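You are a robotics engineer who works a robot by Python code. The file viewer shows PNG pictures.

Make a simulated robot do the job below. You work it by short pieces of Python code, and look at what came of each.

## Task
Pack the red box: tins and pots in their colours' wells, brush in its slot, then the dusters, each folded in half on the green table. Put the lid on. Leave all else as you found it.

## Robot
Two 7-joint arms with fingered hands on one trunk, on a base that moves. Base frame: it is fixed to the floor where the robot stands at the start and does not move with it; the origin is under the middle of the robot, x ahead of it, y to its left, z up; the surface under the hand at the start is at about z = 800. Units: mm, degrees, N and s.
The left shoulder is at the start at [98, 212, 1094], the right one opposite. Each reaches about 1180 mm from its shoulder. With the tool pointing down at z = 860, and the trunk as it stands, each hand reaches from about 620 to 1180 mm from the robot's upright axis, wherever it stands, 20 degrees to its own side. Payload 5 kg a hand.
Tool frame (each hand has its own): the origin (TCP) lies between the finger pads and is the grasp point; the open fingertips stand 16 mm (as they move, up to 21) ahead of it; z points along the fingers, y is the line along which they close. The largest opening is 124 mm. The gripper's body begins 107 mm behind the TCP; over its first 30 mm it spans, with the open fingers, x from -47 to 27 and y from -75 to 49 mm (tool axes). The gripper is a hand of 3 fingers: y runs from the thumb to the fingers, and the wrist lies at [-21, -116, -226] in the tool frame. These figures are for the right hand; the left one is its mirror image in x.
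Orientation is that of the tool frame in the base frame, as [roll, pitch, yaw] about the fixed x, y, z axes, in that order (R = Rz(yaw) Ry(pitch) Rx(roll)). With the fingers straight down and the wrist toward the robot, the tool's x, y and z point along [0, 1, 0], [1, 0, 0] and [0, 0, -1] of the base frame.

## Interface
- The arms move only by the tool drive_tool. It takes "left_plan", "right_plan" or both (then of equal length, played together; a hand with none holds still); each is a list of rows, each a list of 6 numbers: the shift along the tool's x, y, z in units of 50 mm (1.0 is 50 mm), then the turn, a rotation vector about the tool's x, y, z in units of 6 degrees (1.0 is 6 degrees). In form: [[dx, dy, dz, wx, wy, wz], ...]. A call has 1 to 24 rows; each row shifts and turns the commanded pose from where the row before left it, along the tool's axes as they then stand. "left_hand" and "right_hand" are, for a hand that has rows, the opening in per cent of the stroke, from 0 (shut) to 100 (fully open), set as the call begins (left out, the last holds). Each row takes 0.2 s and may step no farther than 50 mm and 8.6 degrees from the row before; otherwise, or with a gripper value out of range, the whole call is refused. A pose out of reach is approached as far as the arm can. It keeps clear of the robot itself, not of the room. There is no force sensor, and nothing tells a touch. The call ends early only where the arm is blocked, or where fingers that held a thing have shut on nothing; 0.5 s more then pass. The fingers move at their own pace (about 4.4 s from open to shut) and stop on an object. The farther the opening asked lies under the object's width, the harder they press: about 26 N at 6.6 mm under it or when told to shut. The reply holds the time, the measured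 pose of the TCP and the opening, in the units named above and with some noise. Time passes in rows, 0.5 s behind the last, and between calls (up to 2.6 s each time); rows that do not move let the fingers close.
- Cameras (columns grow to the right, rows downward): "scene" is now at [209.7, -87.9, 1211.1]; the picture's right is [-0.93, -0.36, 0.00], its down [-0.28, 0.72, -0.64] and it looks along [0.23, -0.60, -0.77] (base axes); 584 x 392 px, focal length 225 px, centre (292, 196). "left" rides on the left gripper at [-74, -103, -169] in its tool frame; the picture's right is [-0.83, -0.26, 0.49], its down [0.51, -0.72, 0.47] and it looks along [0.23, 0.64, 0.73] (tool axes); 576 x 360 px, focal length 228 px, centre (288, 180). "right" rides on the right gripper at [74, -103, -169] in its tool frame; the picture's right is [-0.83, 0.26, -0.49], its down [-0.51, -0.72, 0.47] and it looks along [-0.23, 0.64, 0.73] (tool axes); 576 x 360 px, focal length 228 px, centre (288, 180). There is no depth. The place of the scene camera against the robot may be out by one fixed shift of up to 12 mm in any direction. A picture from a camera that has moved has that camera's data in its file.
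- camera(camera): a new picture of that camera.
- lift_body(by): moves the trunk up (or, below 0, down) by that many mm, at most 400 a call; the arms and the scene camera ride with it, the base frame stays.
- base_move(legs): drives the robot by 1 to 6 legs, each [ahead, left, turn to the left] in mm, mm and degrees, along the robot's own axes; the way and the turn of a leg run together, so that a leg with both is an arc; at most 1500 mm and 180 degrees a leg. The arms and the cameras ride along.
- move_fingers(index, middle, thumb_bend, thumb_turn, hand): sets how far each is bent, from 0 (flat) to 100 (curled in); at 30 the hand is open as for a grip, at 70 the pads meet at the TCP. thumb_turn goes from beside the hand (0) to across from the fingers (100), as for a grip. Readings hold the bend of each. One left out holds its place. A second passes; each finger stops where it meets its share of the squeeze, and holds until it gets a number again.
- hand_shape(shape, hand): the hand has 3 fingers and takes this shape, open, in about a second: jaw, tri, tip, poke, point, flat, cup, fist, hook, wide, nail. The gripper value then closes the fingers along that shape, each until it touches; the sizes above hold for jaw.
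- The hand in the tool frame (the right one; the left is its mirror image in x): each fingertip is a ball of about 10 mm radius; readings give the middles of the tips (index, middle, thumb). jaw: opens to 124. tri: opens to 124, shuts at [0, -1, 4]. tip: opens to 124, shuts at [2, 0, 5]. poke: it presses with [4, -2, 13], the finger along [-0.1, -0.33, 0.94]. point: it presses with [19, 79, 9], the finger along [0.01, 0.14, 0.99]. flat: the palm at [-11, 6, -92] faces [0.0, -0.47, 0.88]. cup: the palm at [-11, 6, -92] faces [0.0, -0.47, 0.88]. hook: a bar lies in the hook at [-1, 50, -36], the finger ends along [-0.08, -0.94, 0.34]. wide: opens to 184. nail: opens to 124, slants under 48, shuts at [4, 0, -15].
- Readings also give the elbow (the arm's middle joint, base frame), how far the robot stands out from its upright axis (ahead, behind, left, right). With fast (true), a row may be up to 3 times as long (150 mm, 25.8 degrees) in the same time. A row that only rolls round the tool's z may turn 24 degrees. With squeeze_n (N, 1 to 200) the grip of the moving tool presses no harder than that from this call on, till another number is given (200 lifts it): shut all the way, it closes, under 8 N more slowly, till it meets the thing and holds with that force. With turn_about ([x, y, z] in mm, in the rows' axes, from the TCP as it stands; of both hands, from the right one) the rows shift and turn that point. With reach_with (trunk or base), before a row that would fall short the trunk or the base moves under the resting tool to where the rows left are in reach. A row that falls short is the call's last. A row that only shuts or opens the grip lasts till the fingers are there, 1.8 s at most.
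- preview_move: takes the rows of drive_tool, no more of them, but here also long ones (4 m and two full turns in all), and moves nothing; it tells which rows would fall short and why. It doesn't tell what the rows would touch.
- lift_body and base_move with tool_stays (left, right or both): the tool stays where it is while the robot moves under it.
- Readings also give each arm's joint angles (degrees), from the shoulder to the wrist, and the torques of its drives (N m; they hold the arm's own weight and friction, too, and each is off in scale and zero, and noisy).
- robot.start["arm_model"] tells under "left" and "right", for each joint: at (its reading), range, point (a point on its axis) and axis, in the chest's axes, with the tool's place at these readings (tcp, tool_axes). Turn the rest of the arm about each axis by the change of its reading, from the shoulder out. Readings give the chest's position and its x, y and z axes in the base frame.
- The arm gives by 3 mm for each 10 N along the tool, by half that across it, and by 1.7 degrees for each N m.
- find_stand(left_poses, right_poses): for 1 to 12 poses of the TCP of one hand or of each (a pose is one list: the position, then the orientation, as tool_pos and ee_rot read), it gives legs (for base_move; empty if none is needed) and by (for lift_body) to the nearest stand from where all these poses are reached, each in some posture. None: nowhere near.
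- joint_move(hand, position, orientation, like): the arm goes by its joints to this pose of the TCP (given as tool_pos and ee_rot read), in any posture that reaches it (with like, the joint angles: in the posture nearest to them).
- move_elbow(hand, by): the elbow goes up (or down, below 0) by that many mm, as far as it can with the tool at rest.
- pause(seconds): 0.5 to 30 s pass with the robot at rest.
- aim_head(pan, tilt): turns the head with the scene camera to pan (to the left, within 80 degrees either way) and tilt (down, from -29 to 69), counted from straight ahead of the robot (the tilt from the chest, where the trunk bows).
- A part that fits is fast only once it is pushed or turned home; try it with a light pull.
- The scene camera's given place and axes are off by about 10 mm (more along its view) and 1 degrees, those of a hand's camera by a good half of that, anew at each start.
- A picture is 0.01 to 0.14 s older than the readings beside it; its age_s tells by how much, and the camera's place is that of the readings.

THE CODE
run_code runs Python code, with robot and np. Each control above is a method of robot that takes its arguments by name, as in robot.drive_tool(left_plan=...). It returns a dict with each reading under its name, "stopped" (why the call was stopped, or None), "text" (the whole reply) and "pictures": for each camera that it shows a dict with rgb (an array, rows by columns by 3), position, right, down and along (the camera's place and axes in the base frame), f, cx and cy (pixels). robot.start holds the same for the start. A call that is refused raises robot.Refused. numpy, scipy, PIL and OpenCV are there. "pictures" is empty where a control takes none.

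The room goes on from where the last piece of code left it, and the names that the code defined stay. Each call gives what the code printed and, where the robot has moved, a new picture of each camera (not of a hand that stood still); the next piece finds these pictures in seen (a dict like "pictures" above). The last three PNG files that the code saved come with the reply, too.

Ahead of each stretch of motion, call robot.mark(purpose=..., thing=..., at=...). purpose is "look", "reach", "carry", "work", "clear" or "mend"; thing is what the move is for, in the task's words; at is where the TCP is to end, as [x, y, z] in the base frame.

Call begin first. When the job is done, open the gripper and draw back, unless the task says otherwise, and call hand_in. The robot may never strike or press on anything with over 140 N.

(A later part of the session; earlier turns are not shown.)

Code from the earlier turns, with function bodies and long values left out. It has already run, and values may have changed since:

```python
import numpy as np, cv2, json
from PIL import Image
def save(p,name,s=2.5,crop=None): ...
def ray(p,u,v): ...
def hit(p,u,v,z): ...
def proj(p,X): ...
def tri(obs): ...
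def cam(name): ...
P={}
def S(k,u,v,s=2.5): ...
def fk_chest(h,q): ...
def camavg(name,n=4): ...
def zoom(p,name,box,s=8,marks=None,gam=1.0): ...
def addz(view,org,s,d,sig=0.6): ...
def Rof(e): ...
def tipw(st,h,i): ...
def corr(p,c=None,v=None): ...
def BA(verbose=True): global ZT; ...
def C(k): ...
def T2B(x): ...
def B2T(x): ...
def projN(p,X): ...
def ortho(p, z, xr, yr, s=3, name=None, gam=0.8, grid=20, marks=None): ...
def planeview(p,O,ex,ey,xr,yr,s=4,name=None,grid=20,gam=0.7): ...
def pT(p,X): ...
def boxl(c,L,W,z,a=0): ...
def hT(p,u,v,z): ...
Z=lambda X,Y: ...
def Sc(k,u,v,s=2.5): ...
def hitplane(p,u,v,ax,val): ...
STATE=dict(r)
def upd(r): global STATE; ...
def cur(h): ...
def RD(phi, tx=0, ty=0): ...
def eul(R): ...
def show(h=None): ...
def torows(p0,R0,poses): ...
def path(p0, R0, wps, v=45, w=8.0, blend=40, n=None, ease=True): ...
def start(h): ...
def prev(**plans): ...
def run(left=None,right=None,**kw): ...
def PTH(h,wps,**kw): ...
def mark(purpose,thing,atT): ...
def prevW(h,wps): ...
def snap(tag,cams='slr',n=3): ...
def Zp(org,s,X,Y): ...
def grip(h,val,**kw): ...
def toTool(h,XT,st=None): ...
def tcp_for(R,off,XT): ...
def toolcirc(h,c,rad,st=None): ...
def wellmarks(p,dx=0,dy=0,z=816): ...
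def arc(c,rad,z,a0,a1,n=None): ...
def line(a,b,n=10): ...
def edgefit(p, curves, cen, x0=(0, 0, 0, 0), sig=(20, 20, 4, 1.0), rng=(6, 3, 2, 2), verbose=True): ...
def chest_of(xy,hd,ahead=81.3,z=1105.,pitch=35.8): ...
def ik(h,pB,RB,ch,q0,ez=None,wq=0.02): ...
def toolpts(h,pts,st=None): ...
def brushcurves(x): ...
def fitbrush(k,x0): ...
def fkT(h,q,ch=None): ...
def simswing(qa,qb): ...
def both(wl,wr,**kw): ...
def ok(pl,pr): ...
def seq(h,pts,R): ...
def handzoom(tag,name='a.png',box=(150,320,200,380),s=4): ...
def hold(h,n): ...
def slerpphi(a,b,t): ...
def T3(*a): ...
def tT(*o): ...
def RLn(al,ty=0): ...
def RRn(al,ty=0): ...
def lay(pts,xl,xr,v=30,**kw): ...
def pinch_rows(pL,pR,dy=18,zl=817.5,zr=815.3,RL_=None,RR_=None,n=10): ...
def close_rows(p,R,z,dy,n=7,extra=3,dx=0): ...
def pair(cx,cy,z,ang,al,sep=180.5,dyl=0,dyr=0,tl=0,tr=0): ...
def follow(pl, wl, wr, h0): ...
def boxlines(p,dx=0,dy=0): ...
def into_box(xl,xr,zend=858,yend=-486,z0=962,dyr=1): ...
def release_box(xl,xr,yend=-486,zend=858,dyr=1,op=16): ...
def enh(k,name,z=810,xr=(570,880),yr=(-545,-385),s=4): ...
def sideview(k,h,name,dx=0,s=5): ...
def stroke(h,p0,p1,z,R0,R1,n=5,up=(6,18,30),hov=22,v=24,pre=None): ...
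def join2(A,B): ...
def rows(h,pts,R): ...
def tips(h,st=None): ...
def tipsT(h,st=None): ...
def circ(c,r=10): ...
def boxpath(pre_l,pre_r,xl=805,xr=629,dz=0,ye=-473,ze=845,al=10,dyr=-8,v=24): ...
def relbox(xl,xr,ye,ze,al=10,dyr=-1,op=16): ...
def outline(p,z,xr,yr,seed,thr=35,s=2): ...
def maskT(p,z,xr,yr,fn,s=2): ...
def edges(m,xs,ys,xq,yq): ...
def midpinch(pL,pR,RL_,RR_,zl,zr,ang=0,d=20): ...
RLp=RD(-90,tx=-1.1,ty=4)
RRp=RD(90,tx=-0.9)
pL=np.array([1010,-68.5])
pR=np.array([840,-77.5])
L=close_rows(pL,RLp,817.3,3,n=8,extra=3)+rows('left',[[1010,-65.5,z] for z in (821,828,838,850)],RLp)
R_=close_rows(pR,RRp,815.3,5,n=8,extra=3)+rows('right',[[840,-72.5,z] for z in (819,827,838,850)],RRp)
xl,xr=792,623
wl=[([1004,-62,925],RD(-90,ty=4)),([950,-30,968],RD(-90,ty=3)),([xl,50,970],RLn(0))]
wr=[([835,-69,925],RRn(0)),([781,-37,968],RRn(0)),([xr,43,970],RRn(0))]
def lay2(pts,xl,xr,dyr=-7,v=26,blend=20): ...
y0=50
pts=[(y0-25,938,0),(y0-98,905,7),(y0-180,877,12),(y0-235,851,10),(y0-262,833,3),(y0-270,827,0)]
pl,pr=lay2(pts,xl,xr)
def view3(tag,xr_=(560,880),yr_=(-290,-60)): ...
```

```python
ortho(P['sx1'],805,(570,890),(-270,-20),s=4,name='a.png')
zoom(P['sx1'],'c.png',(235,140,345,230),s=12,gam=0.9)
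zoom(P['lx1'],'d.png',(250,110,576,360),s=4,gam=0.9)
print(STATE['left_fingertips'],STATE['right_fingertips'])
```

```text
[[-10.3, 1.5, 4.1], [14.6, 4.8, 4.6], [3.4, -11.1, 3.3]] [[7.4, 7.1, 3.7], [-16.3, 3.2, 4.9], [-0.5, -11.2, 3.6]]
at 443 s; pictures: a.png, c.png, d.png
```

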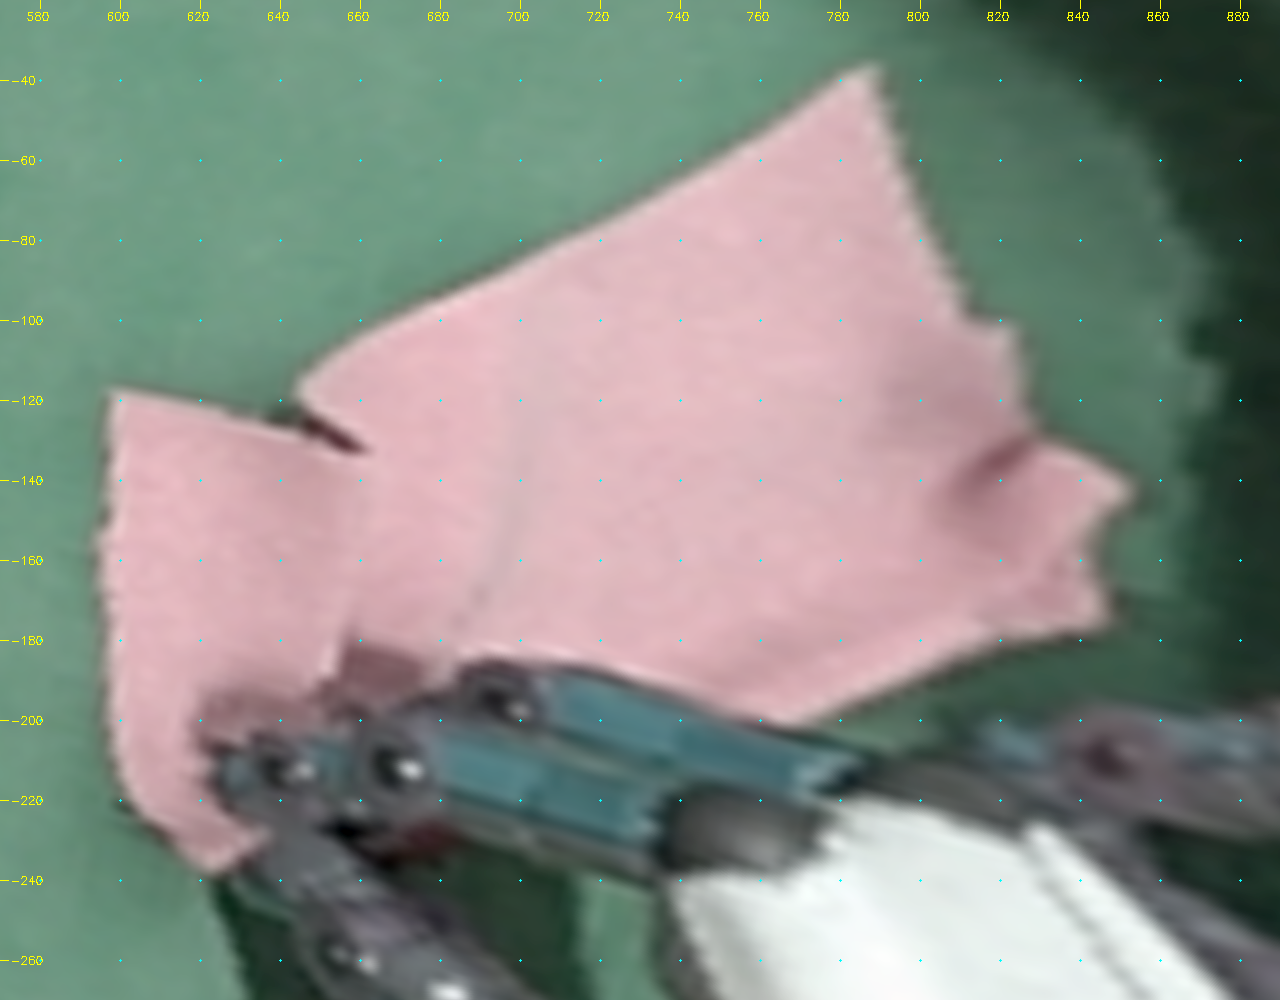

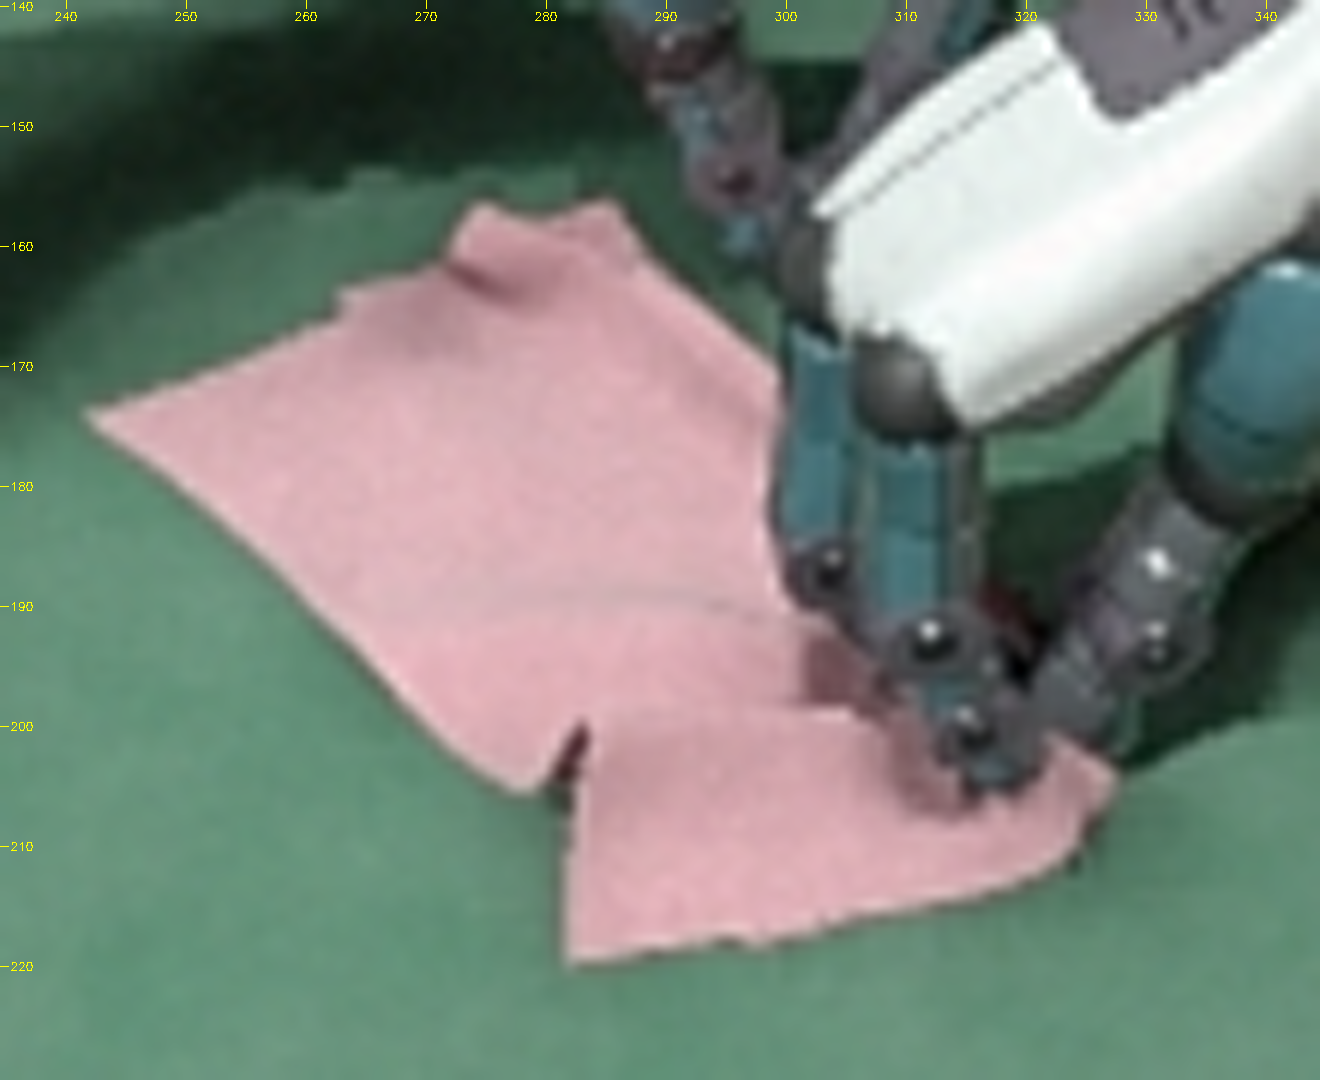

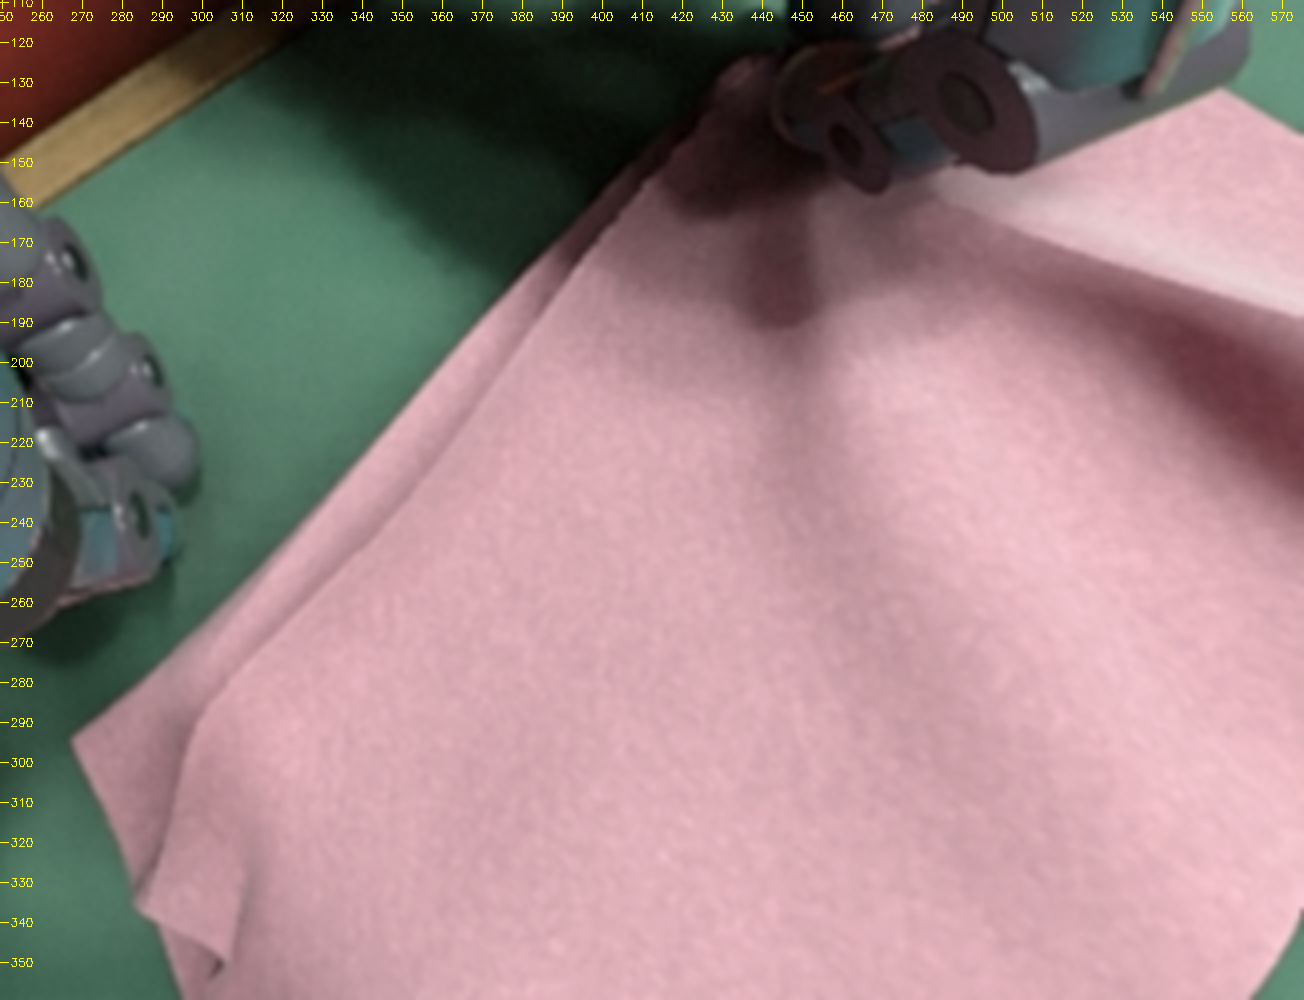

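```python
RLm=RD(-70,tx=-1.8); n_=np.array([np.cos(np.radians(-70)),np.sin(np.radians(-70))])
pL=np.array([788.5,-160.])
mark('mend','pink duster',[*pL,817.3])
pl=PTH('left',[([792,-212,846],RD(-86,tx=-.5)),([*pL,846],RLm),([*pL,817.3],RLm)],v=14,blend=10)
r=run(left=pl,left_hand=20); show(); print(len(pl))
snap('x2'); handzoom('x2','a.png')
e=pL-8*n_
L=close_rows(pL,RLm,817.3,e[1]-pL[1],n=5,extra=3,dx=e[0]-pL[0])+rows('left',[[*e,z] for z in (821,827,835,842)],RLm)
r=run(left=L,left_hand=0,squeeze_n=20); show(); print(STATE['left_fingertips'])
snap('x3'); handzoom('x3','d.png')
ortho(P['sx3'],805,(570,890),(-270,-20),s=4,name='c.png');
```

```text
left T [ 788.5 -159.   821.8] phi -69.9 z [0.01, -0.028, -1.0] w 23.8 q [116.3, 42.9, -82.6, 98.7, 82.5, -53.2, 1.1] elbowT [ 588.   367.7 1033. ]
right T [ 623.2 -226.2  826.4] phi 90.3 z [0.002, 0.003, -1.0] w 0.0 q [109.2, 43.4, -72.9, 104.8, 107.1, -72.7, -49.1] elbowT [ 303.2 -618.4  994.1]
t 445.7 stopped None chest [73.0, -35.3, 1102.7]
9
left T [ 785.8 -152.5  842.9] phi -69.8 z [0.009, -0.03, -1.0] w 0.0 q [118.0, 43.9, -82.3, 99.9, 84.0, -54.3, 1.3] elbowT [ 585.5  375.5 1044.2]
right T [ 624.3 -226.4  826.6] phi 90.3 z [0.002, 0.005, -1.0] w 0.0 q [109.3, 43.4, -72.9, 104.8, 107.2, -72.8, -49.1] elbowT [ 303.2 -618.4  994.1]
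t 448.5 stopped None chest [73.7, -35.7, 1102.2]
[[-7.8, 4.6, 4.7], [15.2, 2.2, 3.2], [-0.7, -13.5, 4.3]]
at 449 s; pictures: scene, left, a.png, d.png, c.png
```

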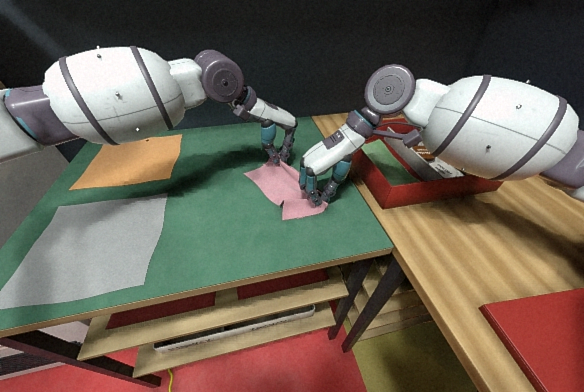

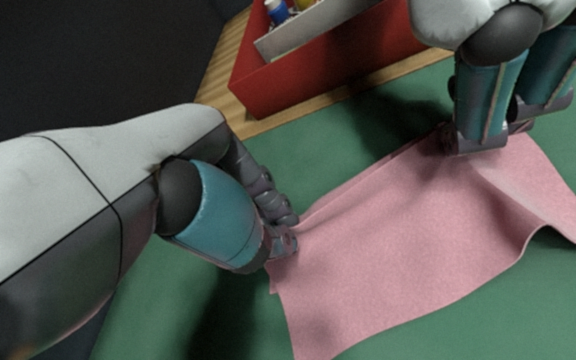

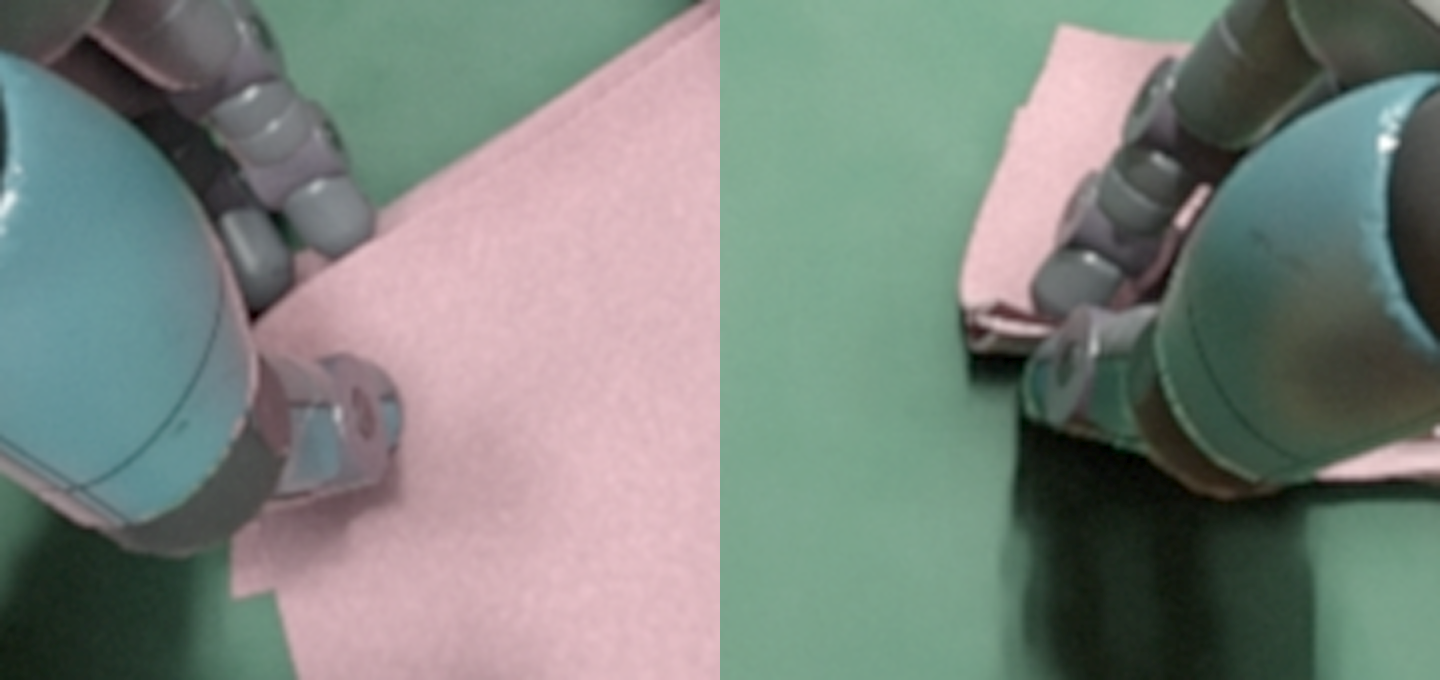

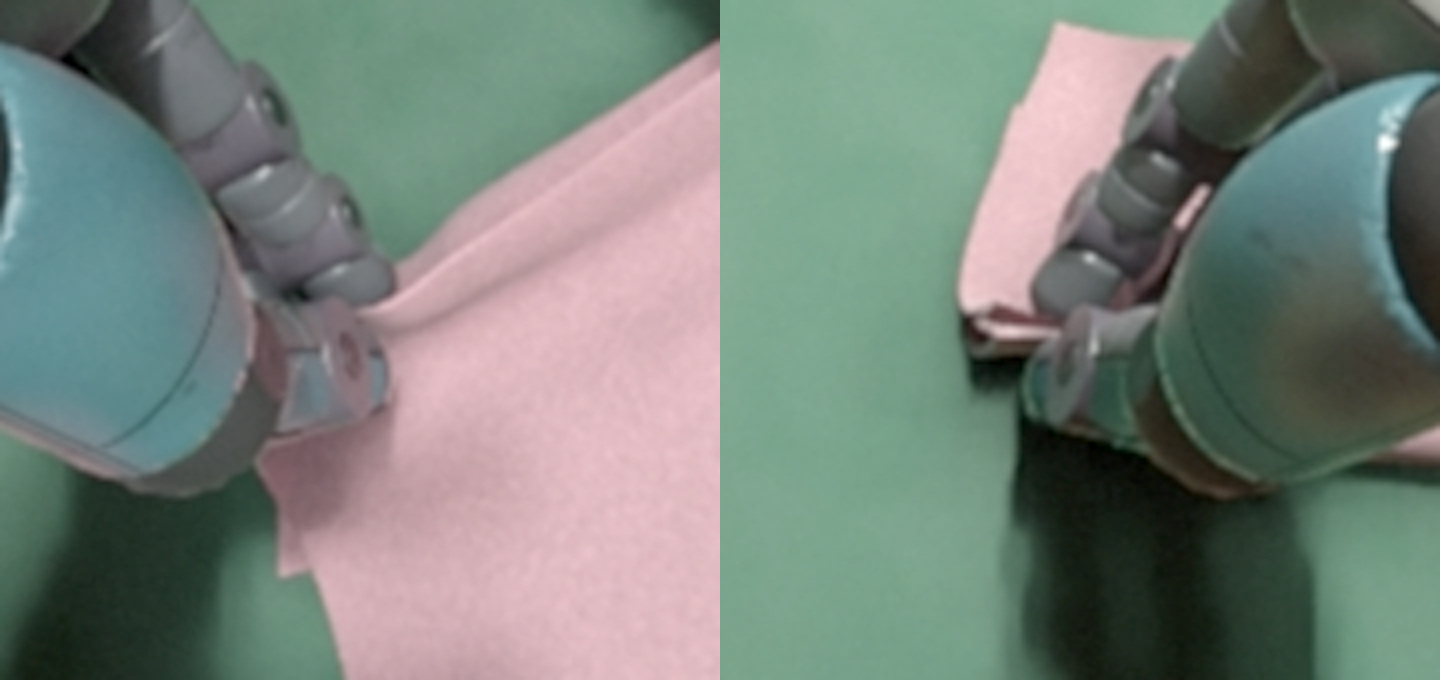

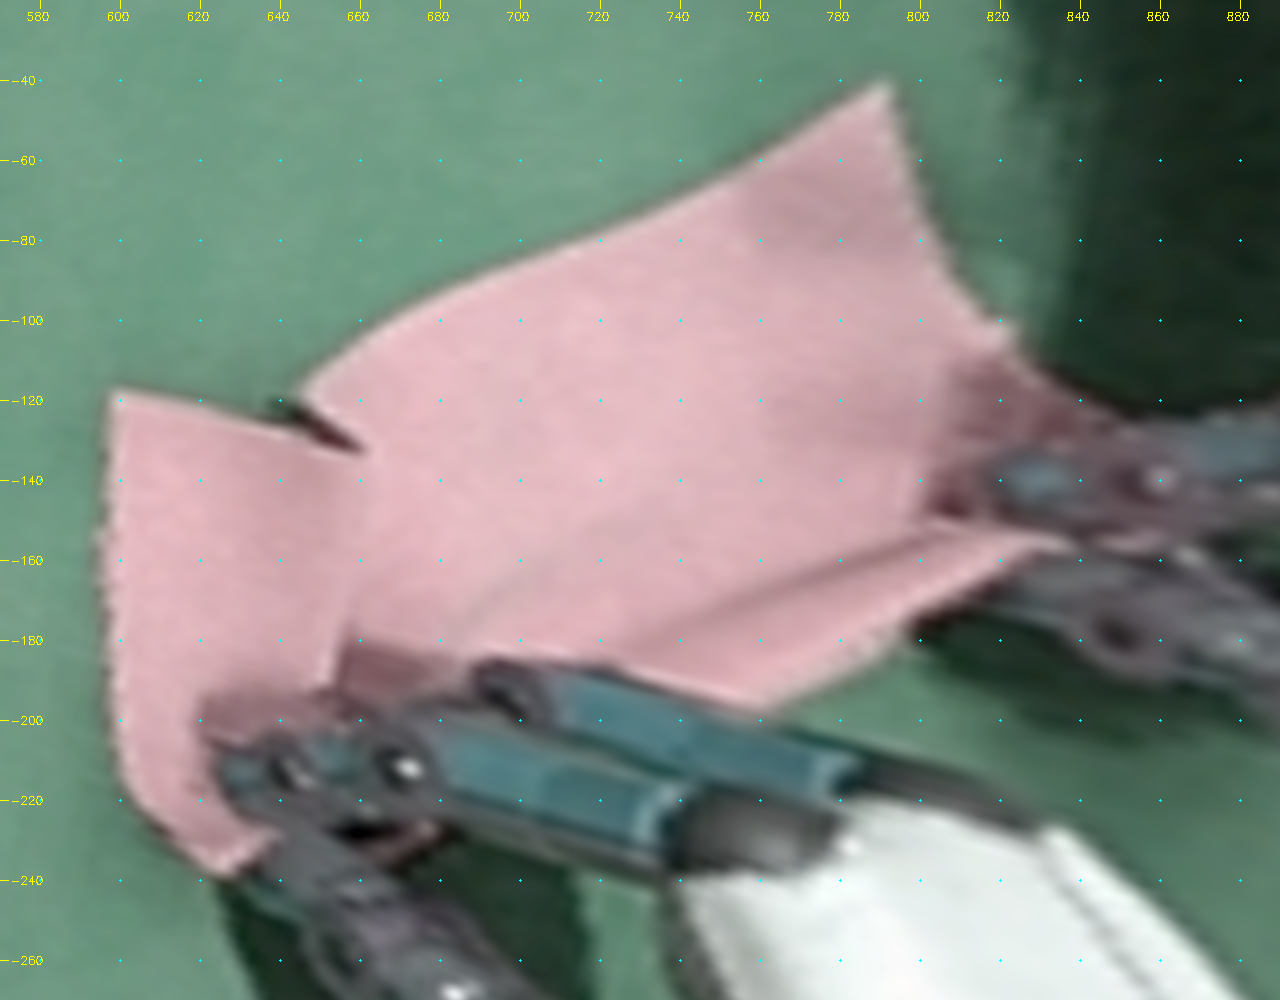

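```python
mark('mend','pink duster',[796,-232,830])
L=[]
for a,z in zip(np.linspace(22.5,-4,8)[1:],np.linspace(842,830,8)[1:]):
    L.append((T2B([624+173*np.cos(np.radians(a)),-219.4+173*np.sin(np.radians(a)),z]),RD(-90+a*0.9,tx=0)))
R_=[(T2B([623.5,-227,827]),RD(90+a,tx=0)) for a in np.linspace(0,-2,7)]
r=run(left=L,right=R_); show(); print(STATE['left_fingertips'])
snap('x4'); view3('x4')
```

```text
left T [ 796.7 -230.4  831. ] phi -93.7 z [-0.002, 0.0, -1.0] w 0.0 q [116.4, 30.9, -79.4, 83.0, 99.4, -62.1, -31.0] elbowT [ 616.7  273.4 1026. ]
right T [ 624.4 -226.   825.8] phi 88.0 z [0.0, 0.002, -1.0] w 0.0 q [109.2, 43.8, -73.0, 105.4, 106.0, -71.7, -46.7] elbowT [ 300.4 -619.9  995.2]
t 450.5 stopped None chest [73.6, -35.3, 1102.7]
[[-7.8, 4.6, 4.7], [15.2, 2.2, 3.2], [0.7, -12.9, 4.7]]
at 451 s; pictures: scene, left, a.png, c.png, d.png
```

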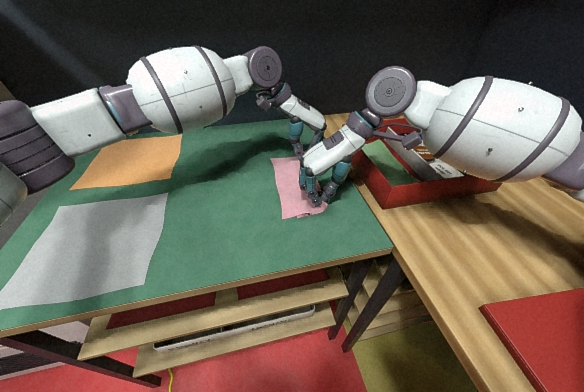

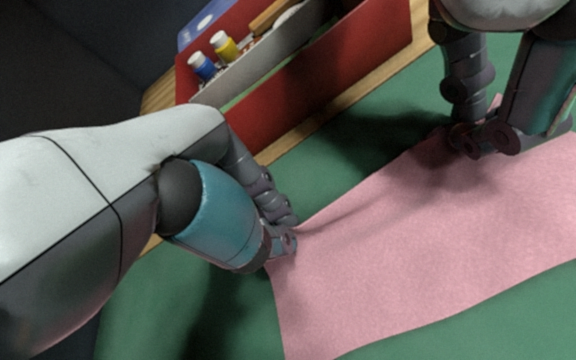

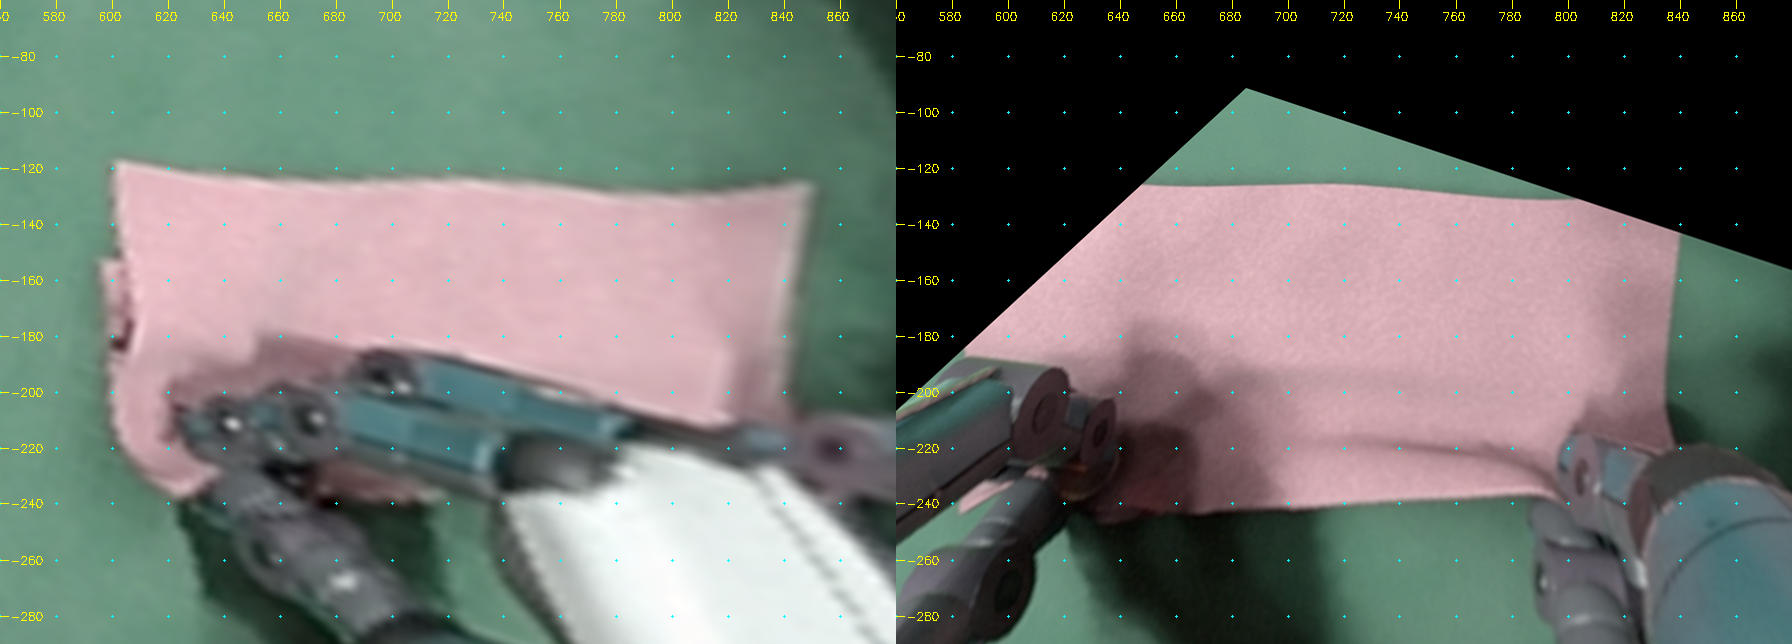

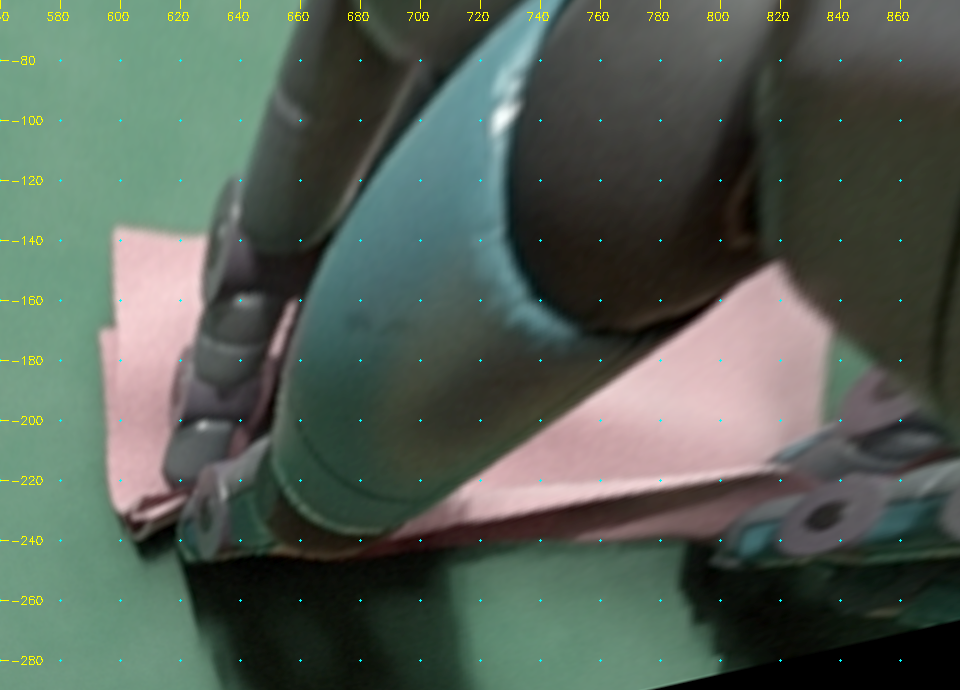

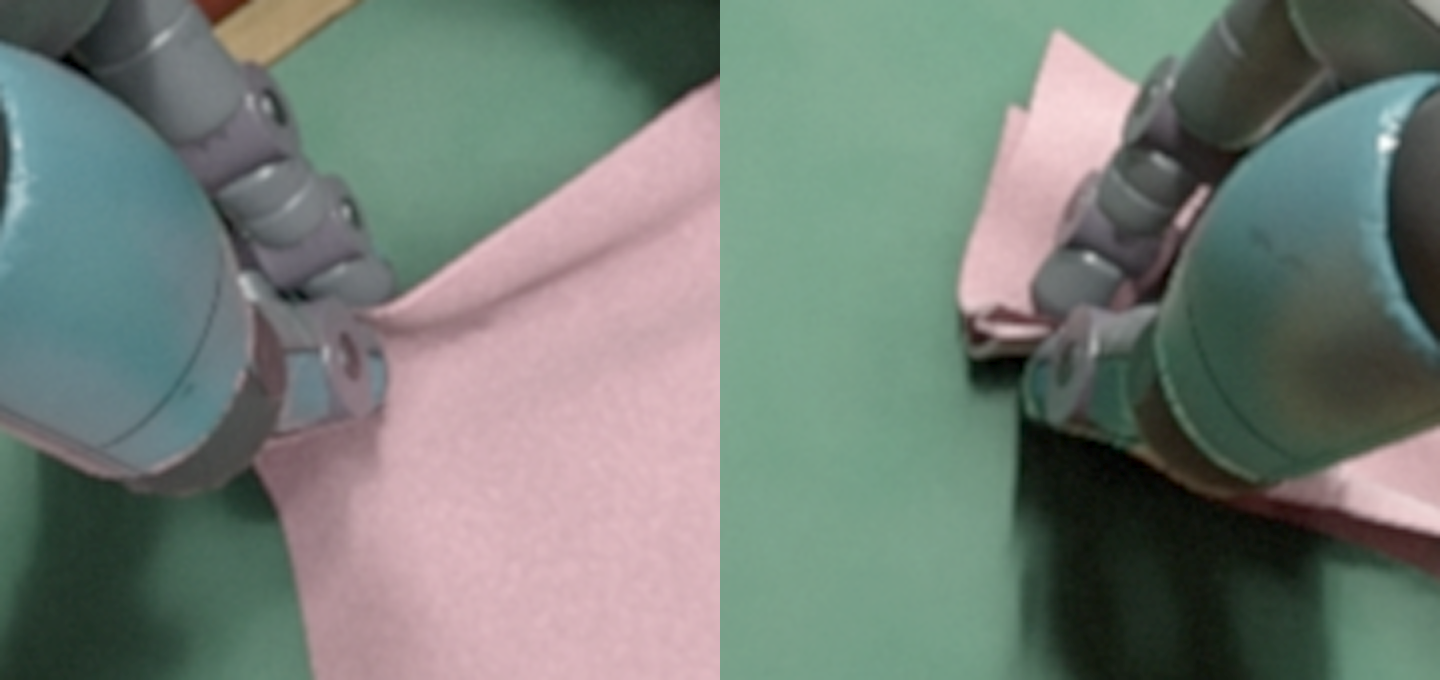

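```python
def relief(p,z,xr,yr,s=3,g=10,b1=2.0,b2=25):
    im=ortho(p,z,xr,yr,s=s,gam=1.0,grid=100000).astype(np.float32).mean(2)
    d=cv2.GaussianBlur(im,(0,0),b1*s)-cv2.GaussianBlur(im,(0,0),b2*s/3)
    o=np.clip(128+g*d,0,255).astype(np.uint8); o=np.stack([o]*3,-1).copy()
    for x in range(int(np.ceil(xr[0]/20)*20),xr[1],20): cv2.putText(o,str(x),(int((x-xr[0])*s)-12,14),0,0.38,(255,255,0),1)
    for y in range(int(np.ceil(yr[0]/20)*20),yr[1],20): cv2.putText(o,str(y),(2,int((yr[1]-y)*s)+4),0,0.38,(255,255,0),1)
    return o
snap('x5',n=12)
Image.fromarray(np.vstack([relief(P['lx5'],809,(580,880),(-260,-100),s=4,g=22,b1=1.2,b2=18),relief(P['sx5'],805,(580,880),(-260,-100),s=4,g=22,b1=1.2,b2=18)])).save('a.png')
zoom(P['rx5'],'c.png',(300,220,480,340),s=7,gam=0.7)
```

```text
at 451 s; pictures: a.png, c.png
```

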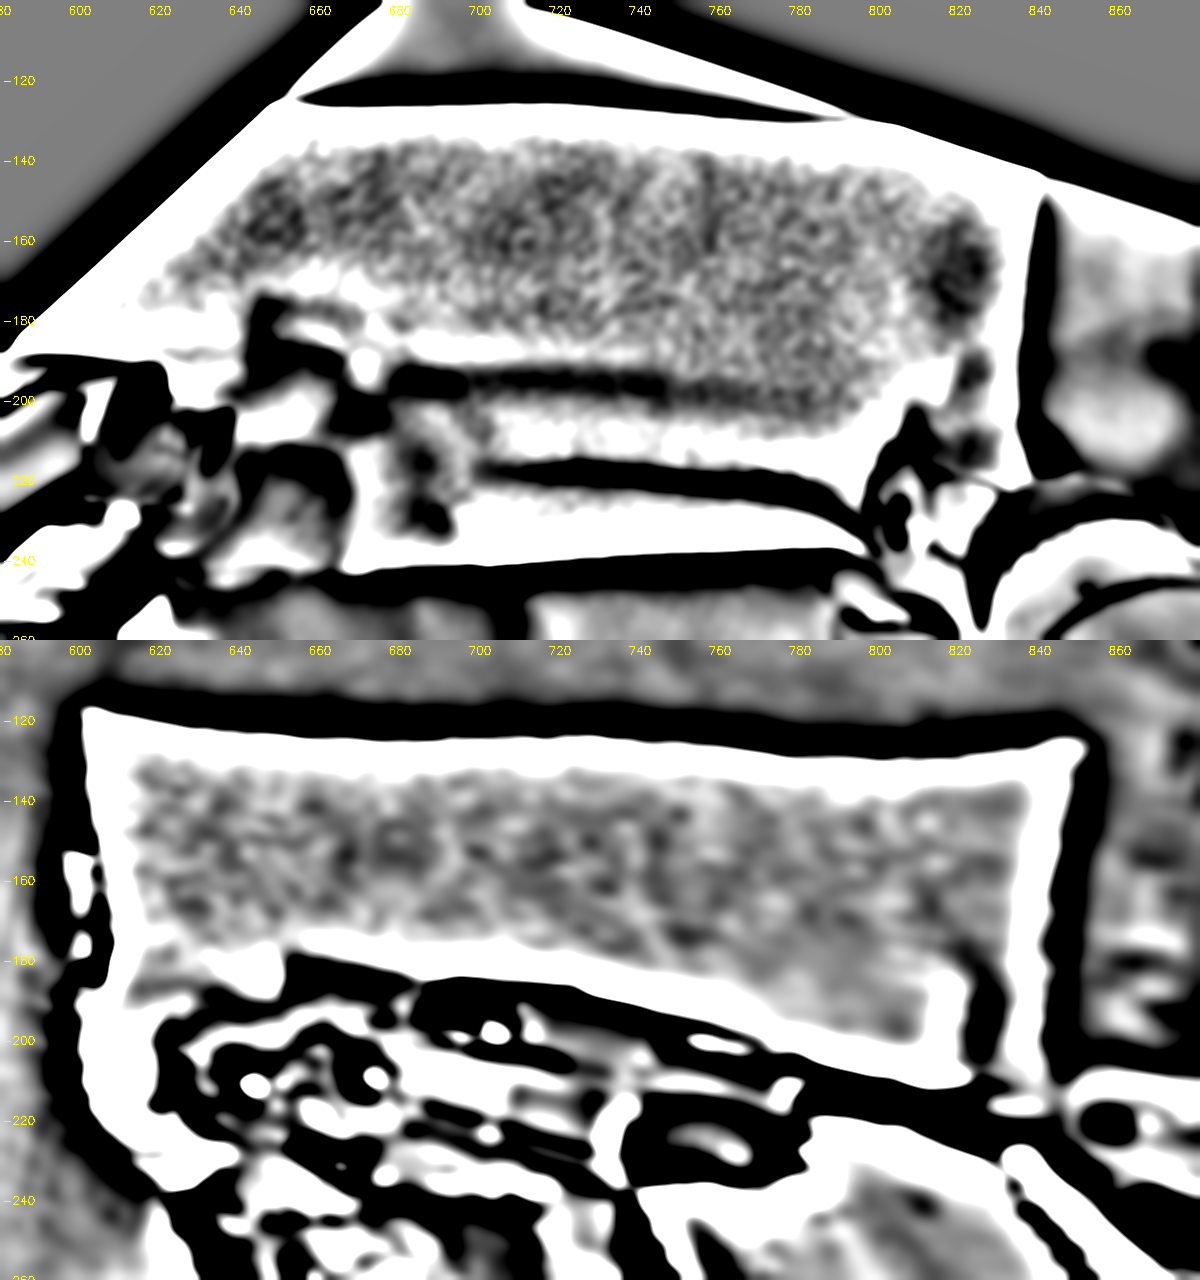

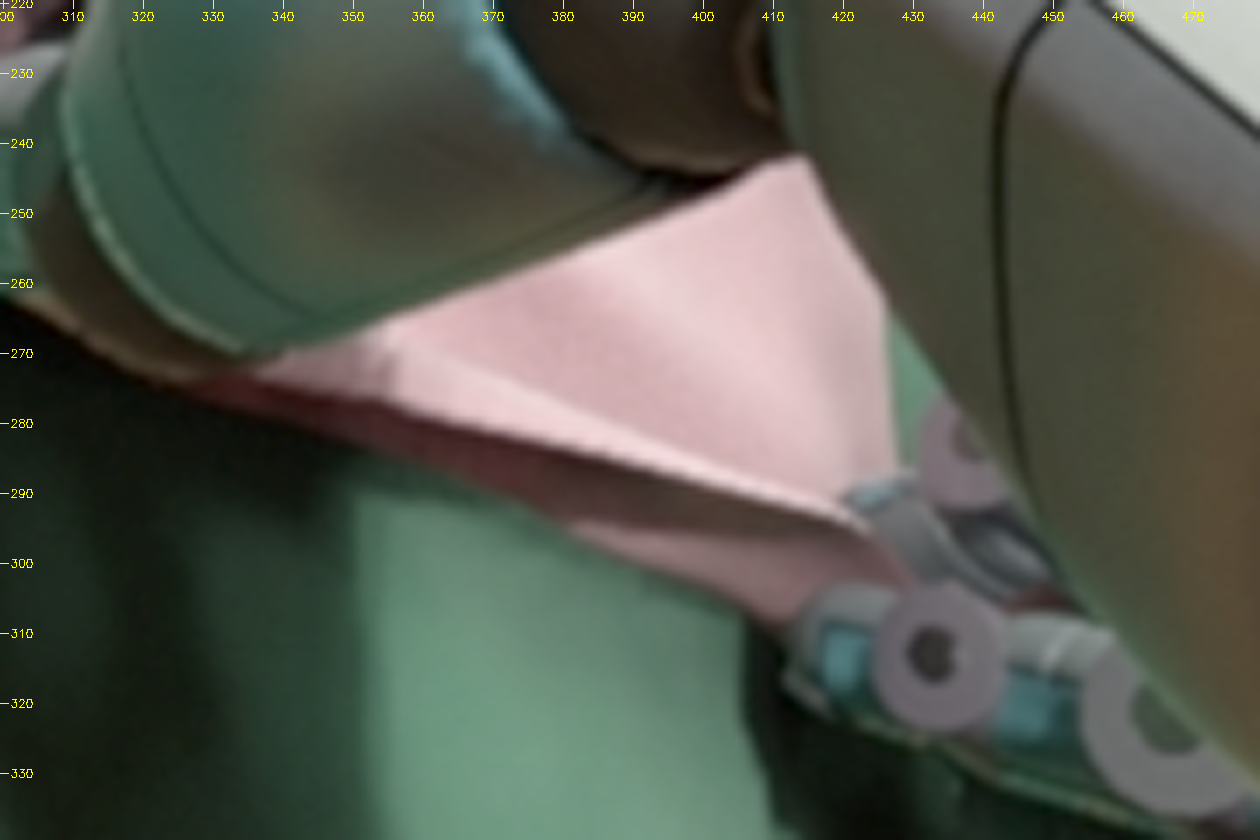

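```python
mark('work','pink duster',[624,-273,819])
# right: lean so that only the fingers touch; ball centre at told z 813
n=7
pr=[]; pl=[]
R7=RD(90,tx=7)
for i,(yb,zb,tx,op) in enumerate([(-222,817,3,5),(-222,813,7,8),(-227,812.5,7,12),(-235,812.5,7,16),(-244,812.5,7,18),(-253,812.5,7,18),(-260,812.5,7,18),(-263,812.5,7,18)]):
    R=RD(90,tx=tx); p=tcp_for(R,np.array([0,op,4.8]),[624,yb,zb]); pr.append((T2B(p),R))
for y in (-231,-231,-234,-241,-249,-257,-263,-266):
    pl.append((T2B([796,y,829]),RD(-92,tx=0)))
print([B2T(p[0]).round(1).tolist() for p in pr]); print(ok(pl,pr))
r=run(left=pl,right=pr,right_hand=13); show()
snap('x6'); view3('x6',yr_=(-330,-100))
```

```text
[[624.0, -226.7, 822.1], [624.0, -229.4, 818.7], [624.0, -238.3, 818.7], [624.0, -250.3, 819.2], [624.0, -261.3, 819.5], [624.0, -270.3, 819.5], [624.0, -277.3, 819.5], [624.0, -280.3, 819.5]]
True
left T [ 795.5 -264.6  830.3] phi -92.1 z [-0.002, 0.002, -1.0] w 0.0 q [117.0, 27.4, -80.4, 80.7, 97.9, -60.8, -28.1] elbowT [ 622.   244.  1028.9]
right T [ 624.8 -277.6  821.4] phi 90.1 z [0.0, -0.115, -0.993] w 16.2 q [111.2, 45.4, -74.7, 103.8, 104.2, -77.1, -50.2] elbowT [ 292.9 -628.2 1010. ]
t 452.6 stopped None chest [73.2, -35.0, 1103.4]
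at 453 s; pictures: scene, right, left, a.png, c.png, d.png
```

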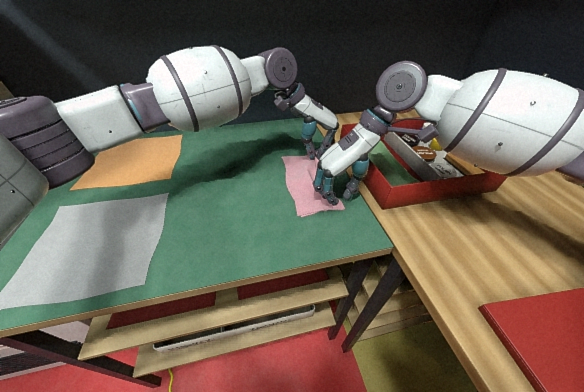

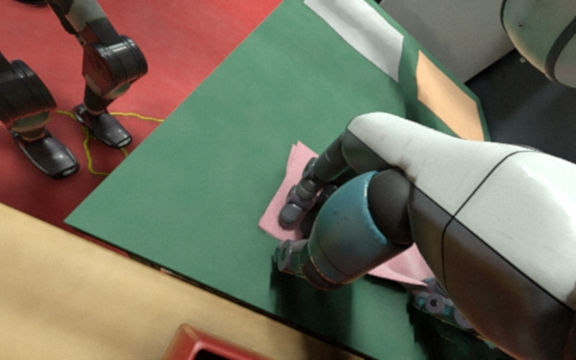

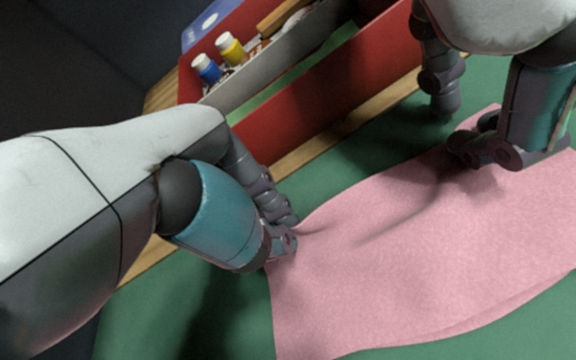

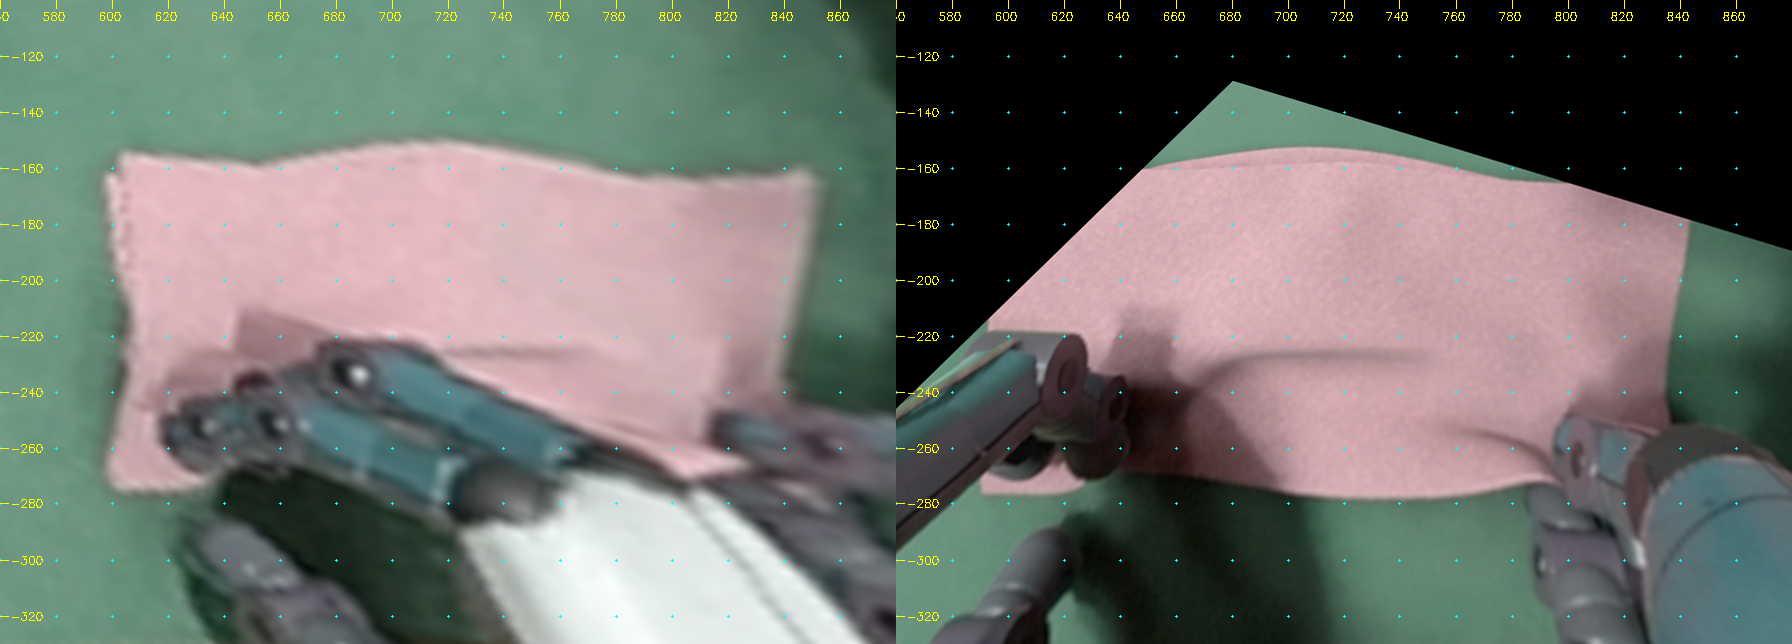

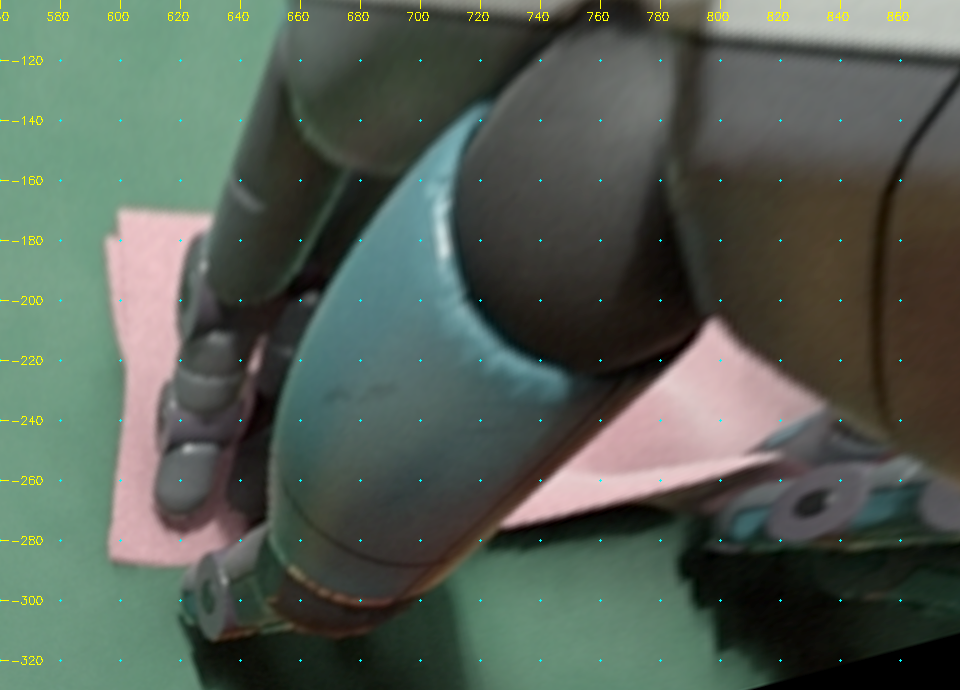

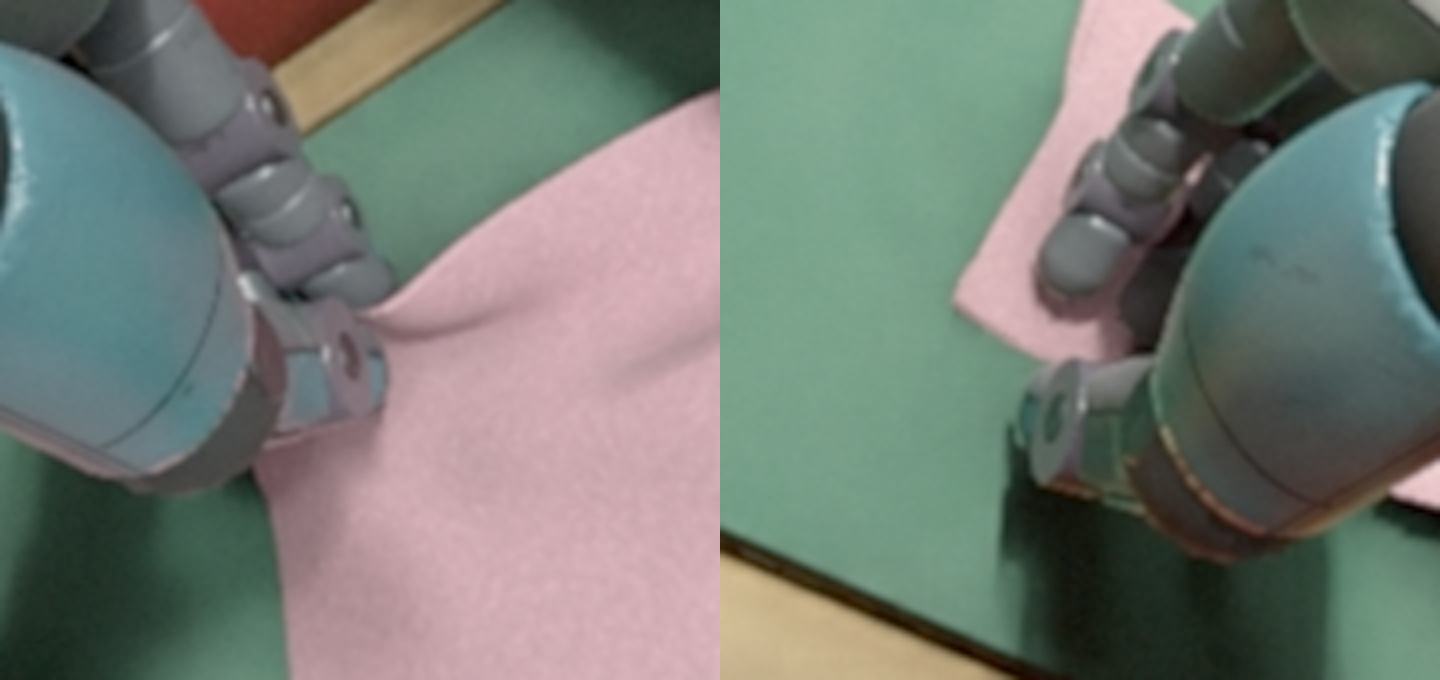

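```python
mark('clear','pink duster',[796,-263,838])
L=rows('left',[[796,y,z] for y,z in ((-266,829),(-266,829),(-266,830),(-265,832),(-264,835),(-263,838))],RD(-91))
R_=[(T2B([625,y,z]),RD(90,tx=tx)) for y,z,tx in ((-280,826,7),(-278,832,5),(-275,836,3),(-272,837,1),(-270,837,-1),(-269,837,-2))]
r=run(left=L,right=R_,left_hand=28,right_hand=29); show()
snap('x7'); view3('x7',yr_=(-330,-100))
```

```text
left T [ 796.2 -262.3  838.7] phi -91.1 z [-0.002, 0.0, -1.0] w 33.1 q [117.5, 27.9, -80.1, 81.4, 97.5, -61.0, -26.6] elbowT [ 622.4  247.9 1032.9]
right T [ 625.7 -268.2  835.7] phi 90.2 z [-0.0, 0.035, -0.999] w 37.7 q [108.3, 46.4, -70.6, 102.7, 110.6, -74.8, -54.1] elbowT [ 281.7 -632.4  996.1]
t 454.3 stopped None chest [73.6, -35.4, 1103.3]
at 454 s; pictures: scene, right, left, a.png, c.png, d.png
```

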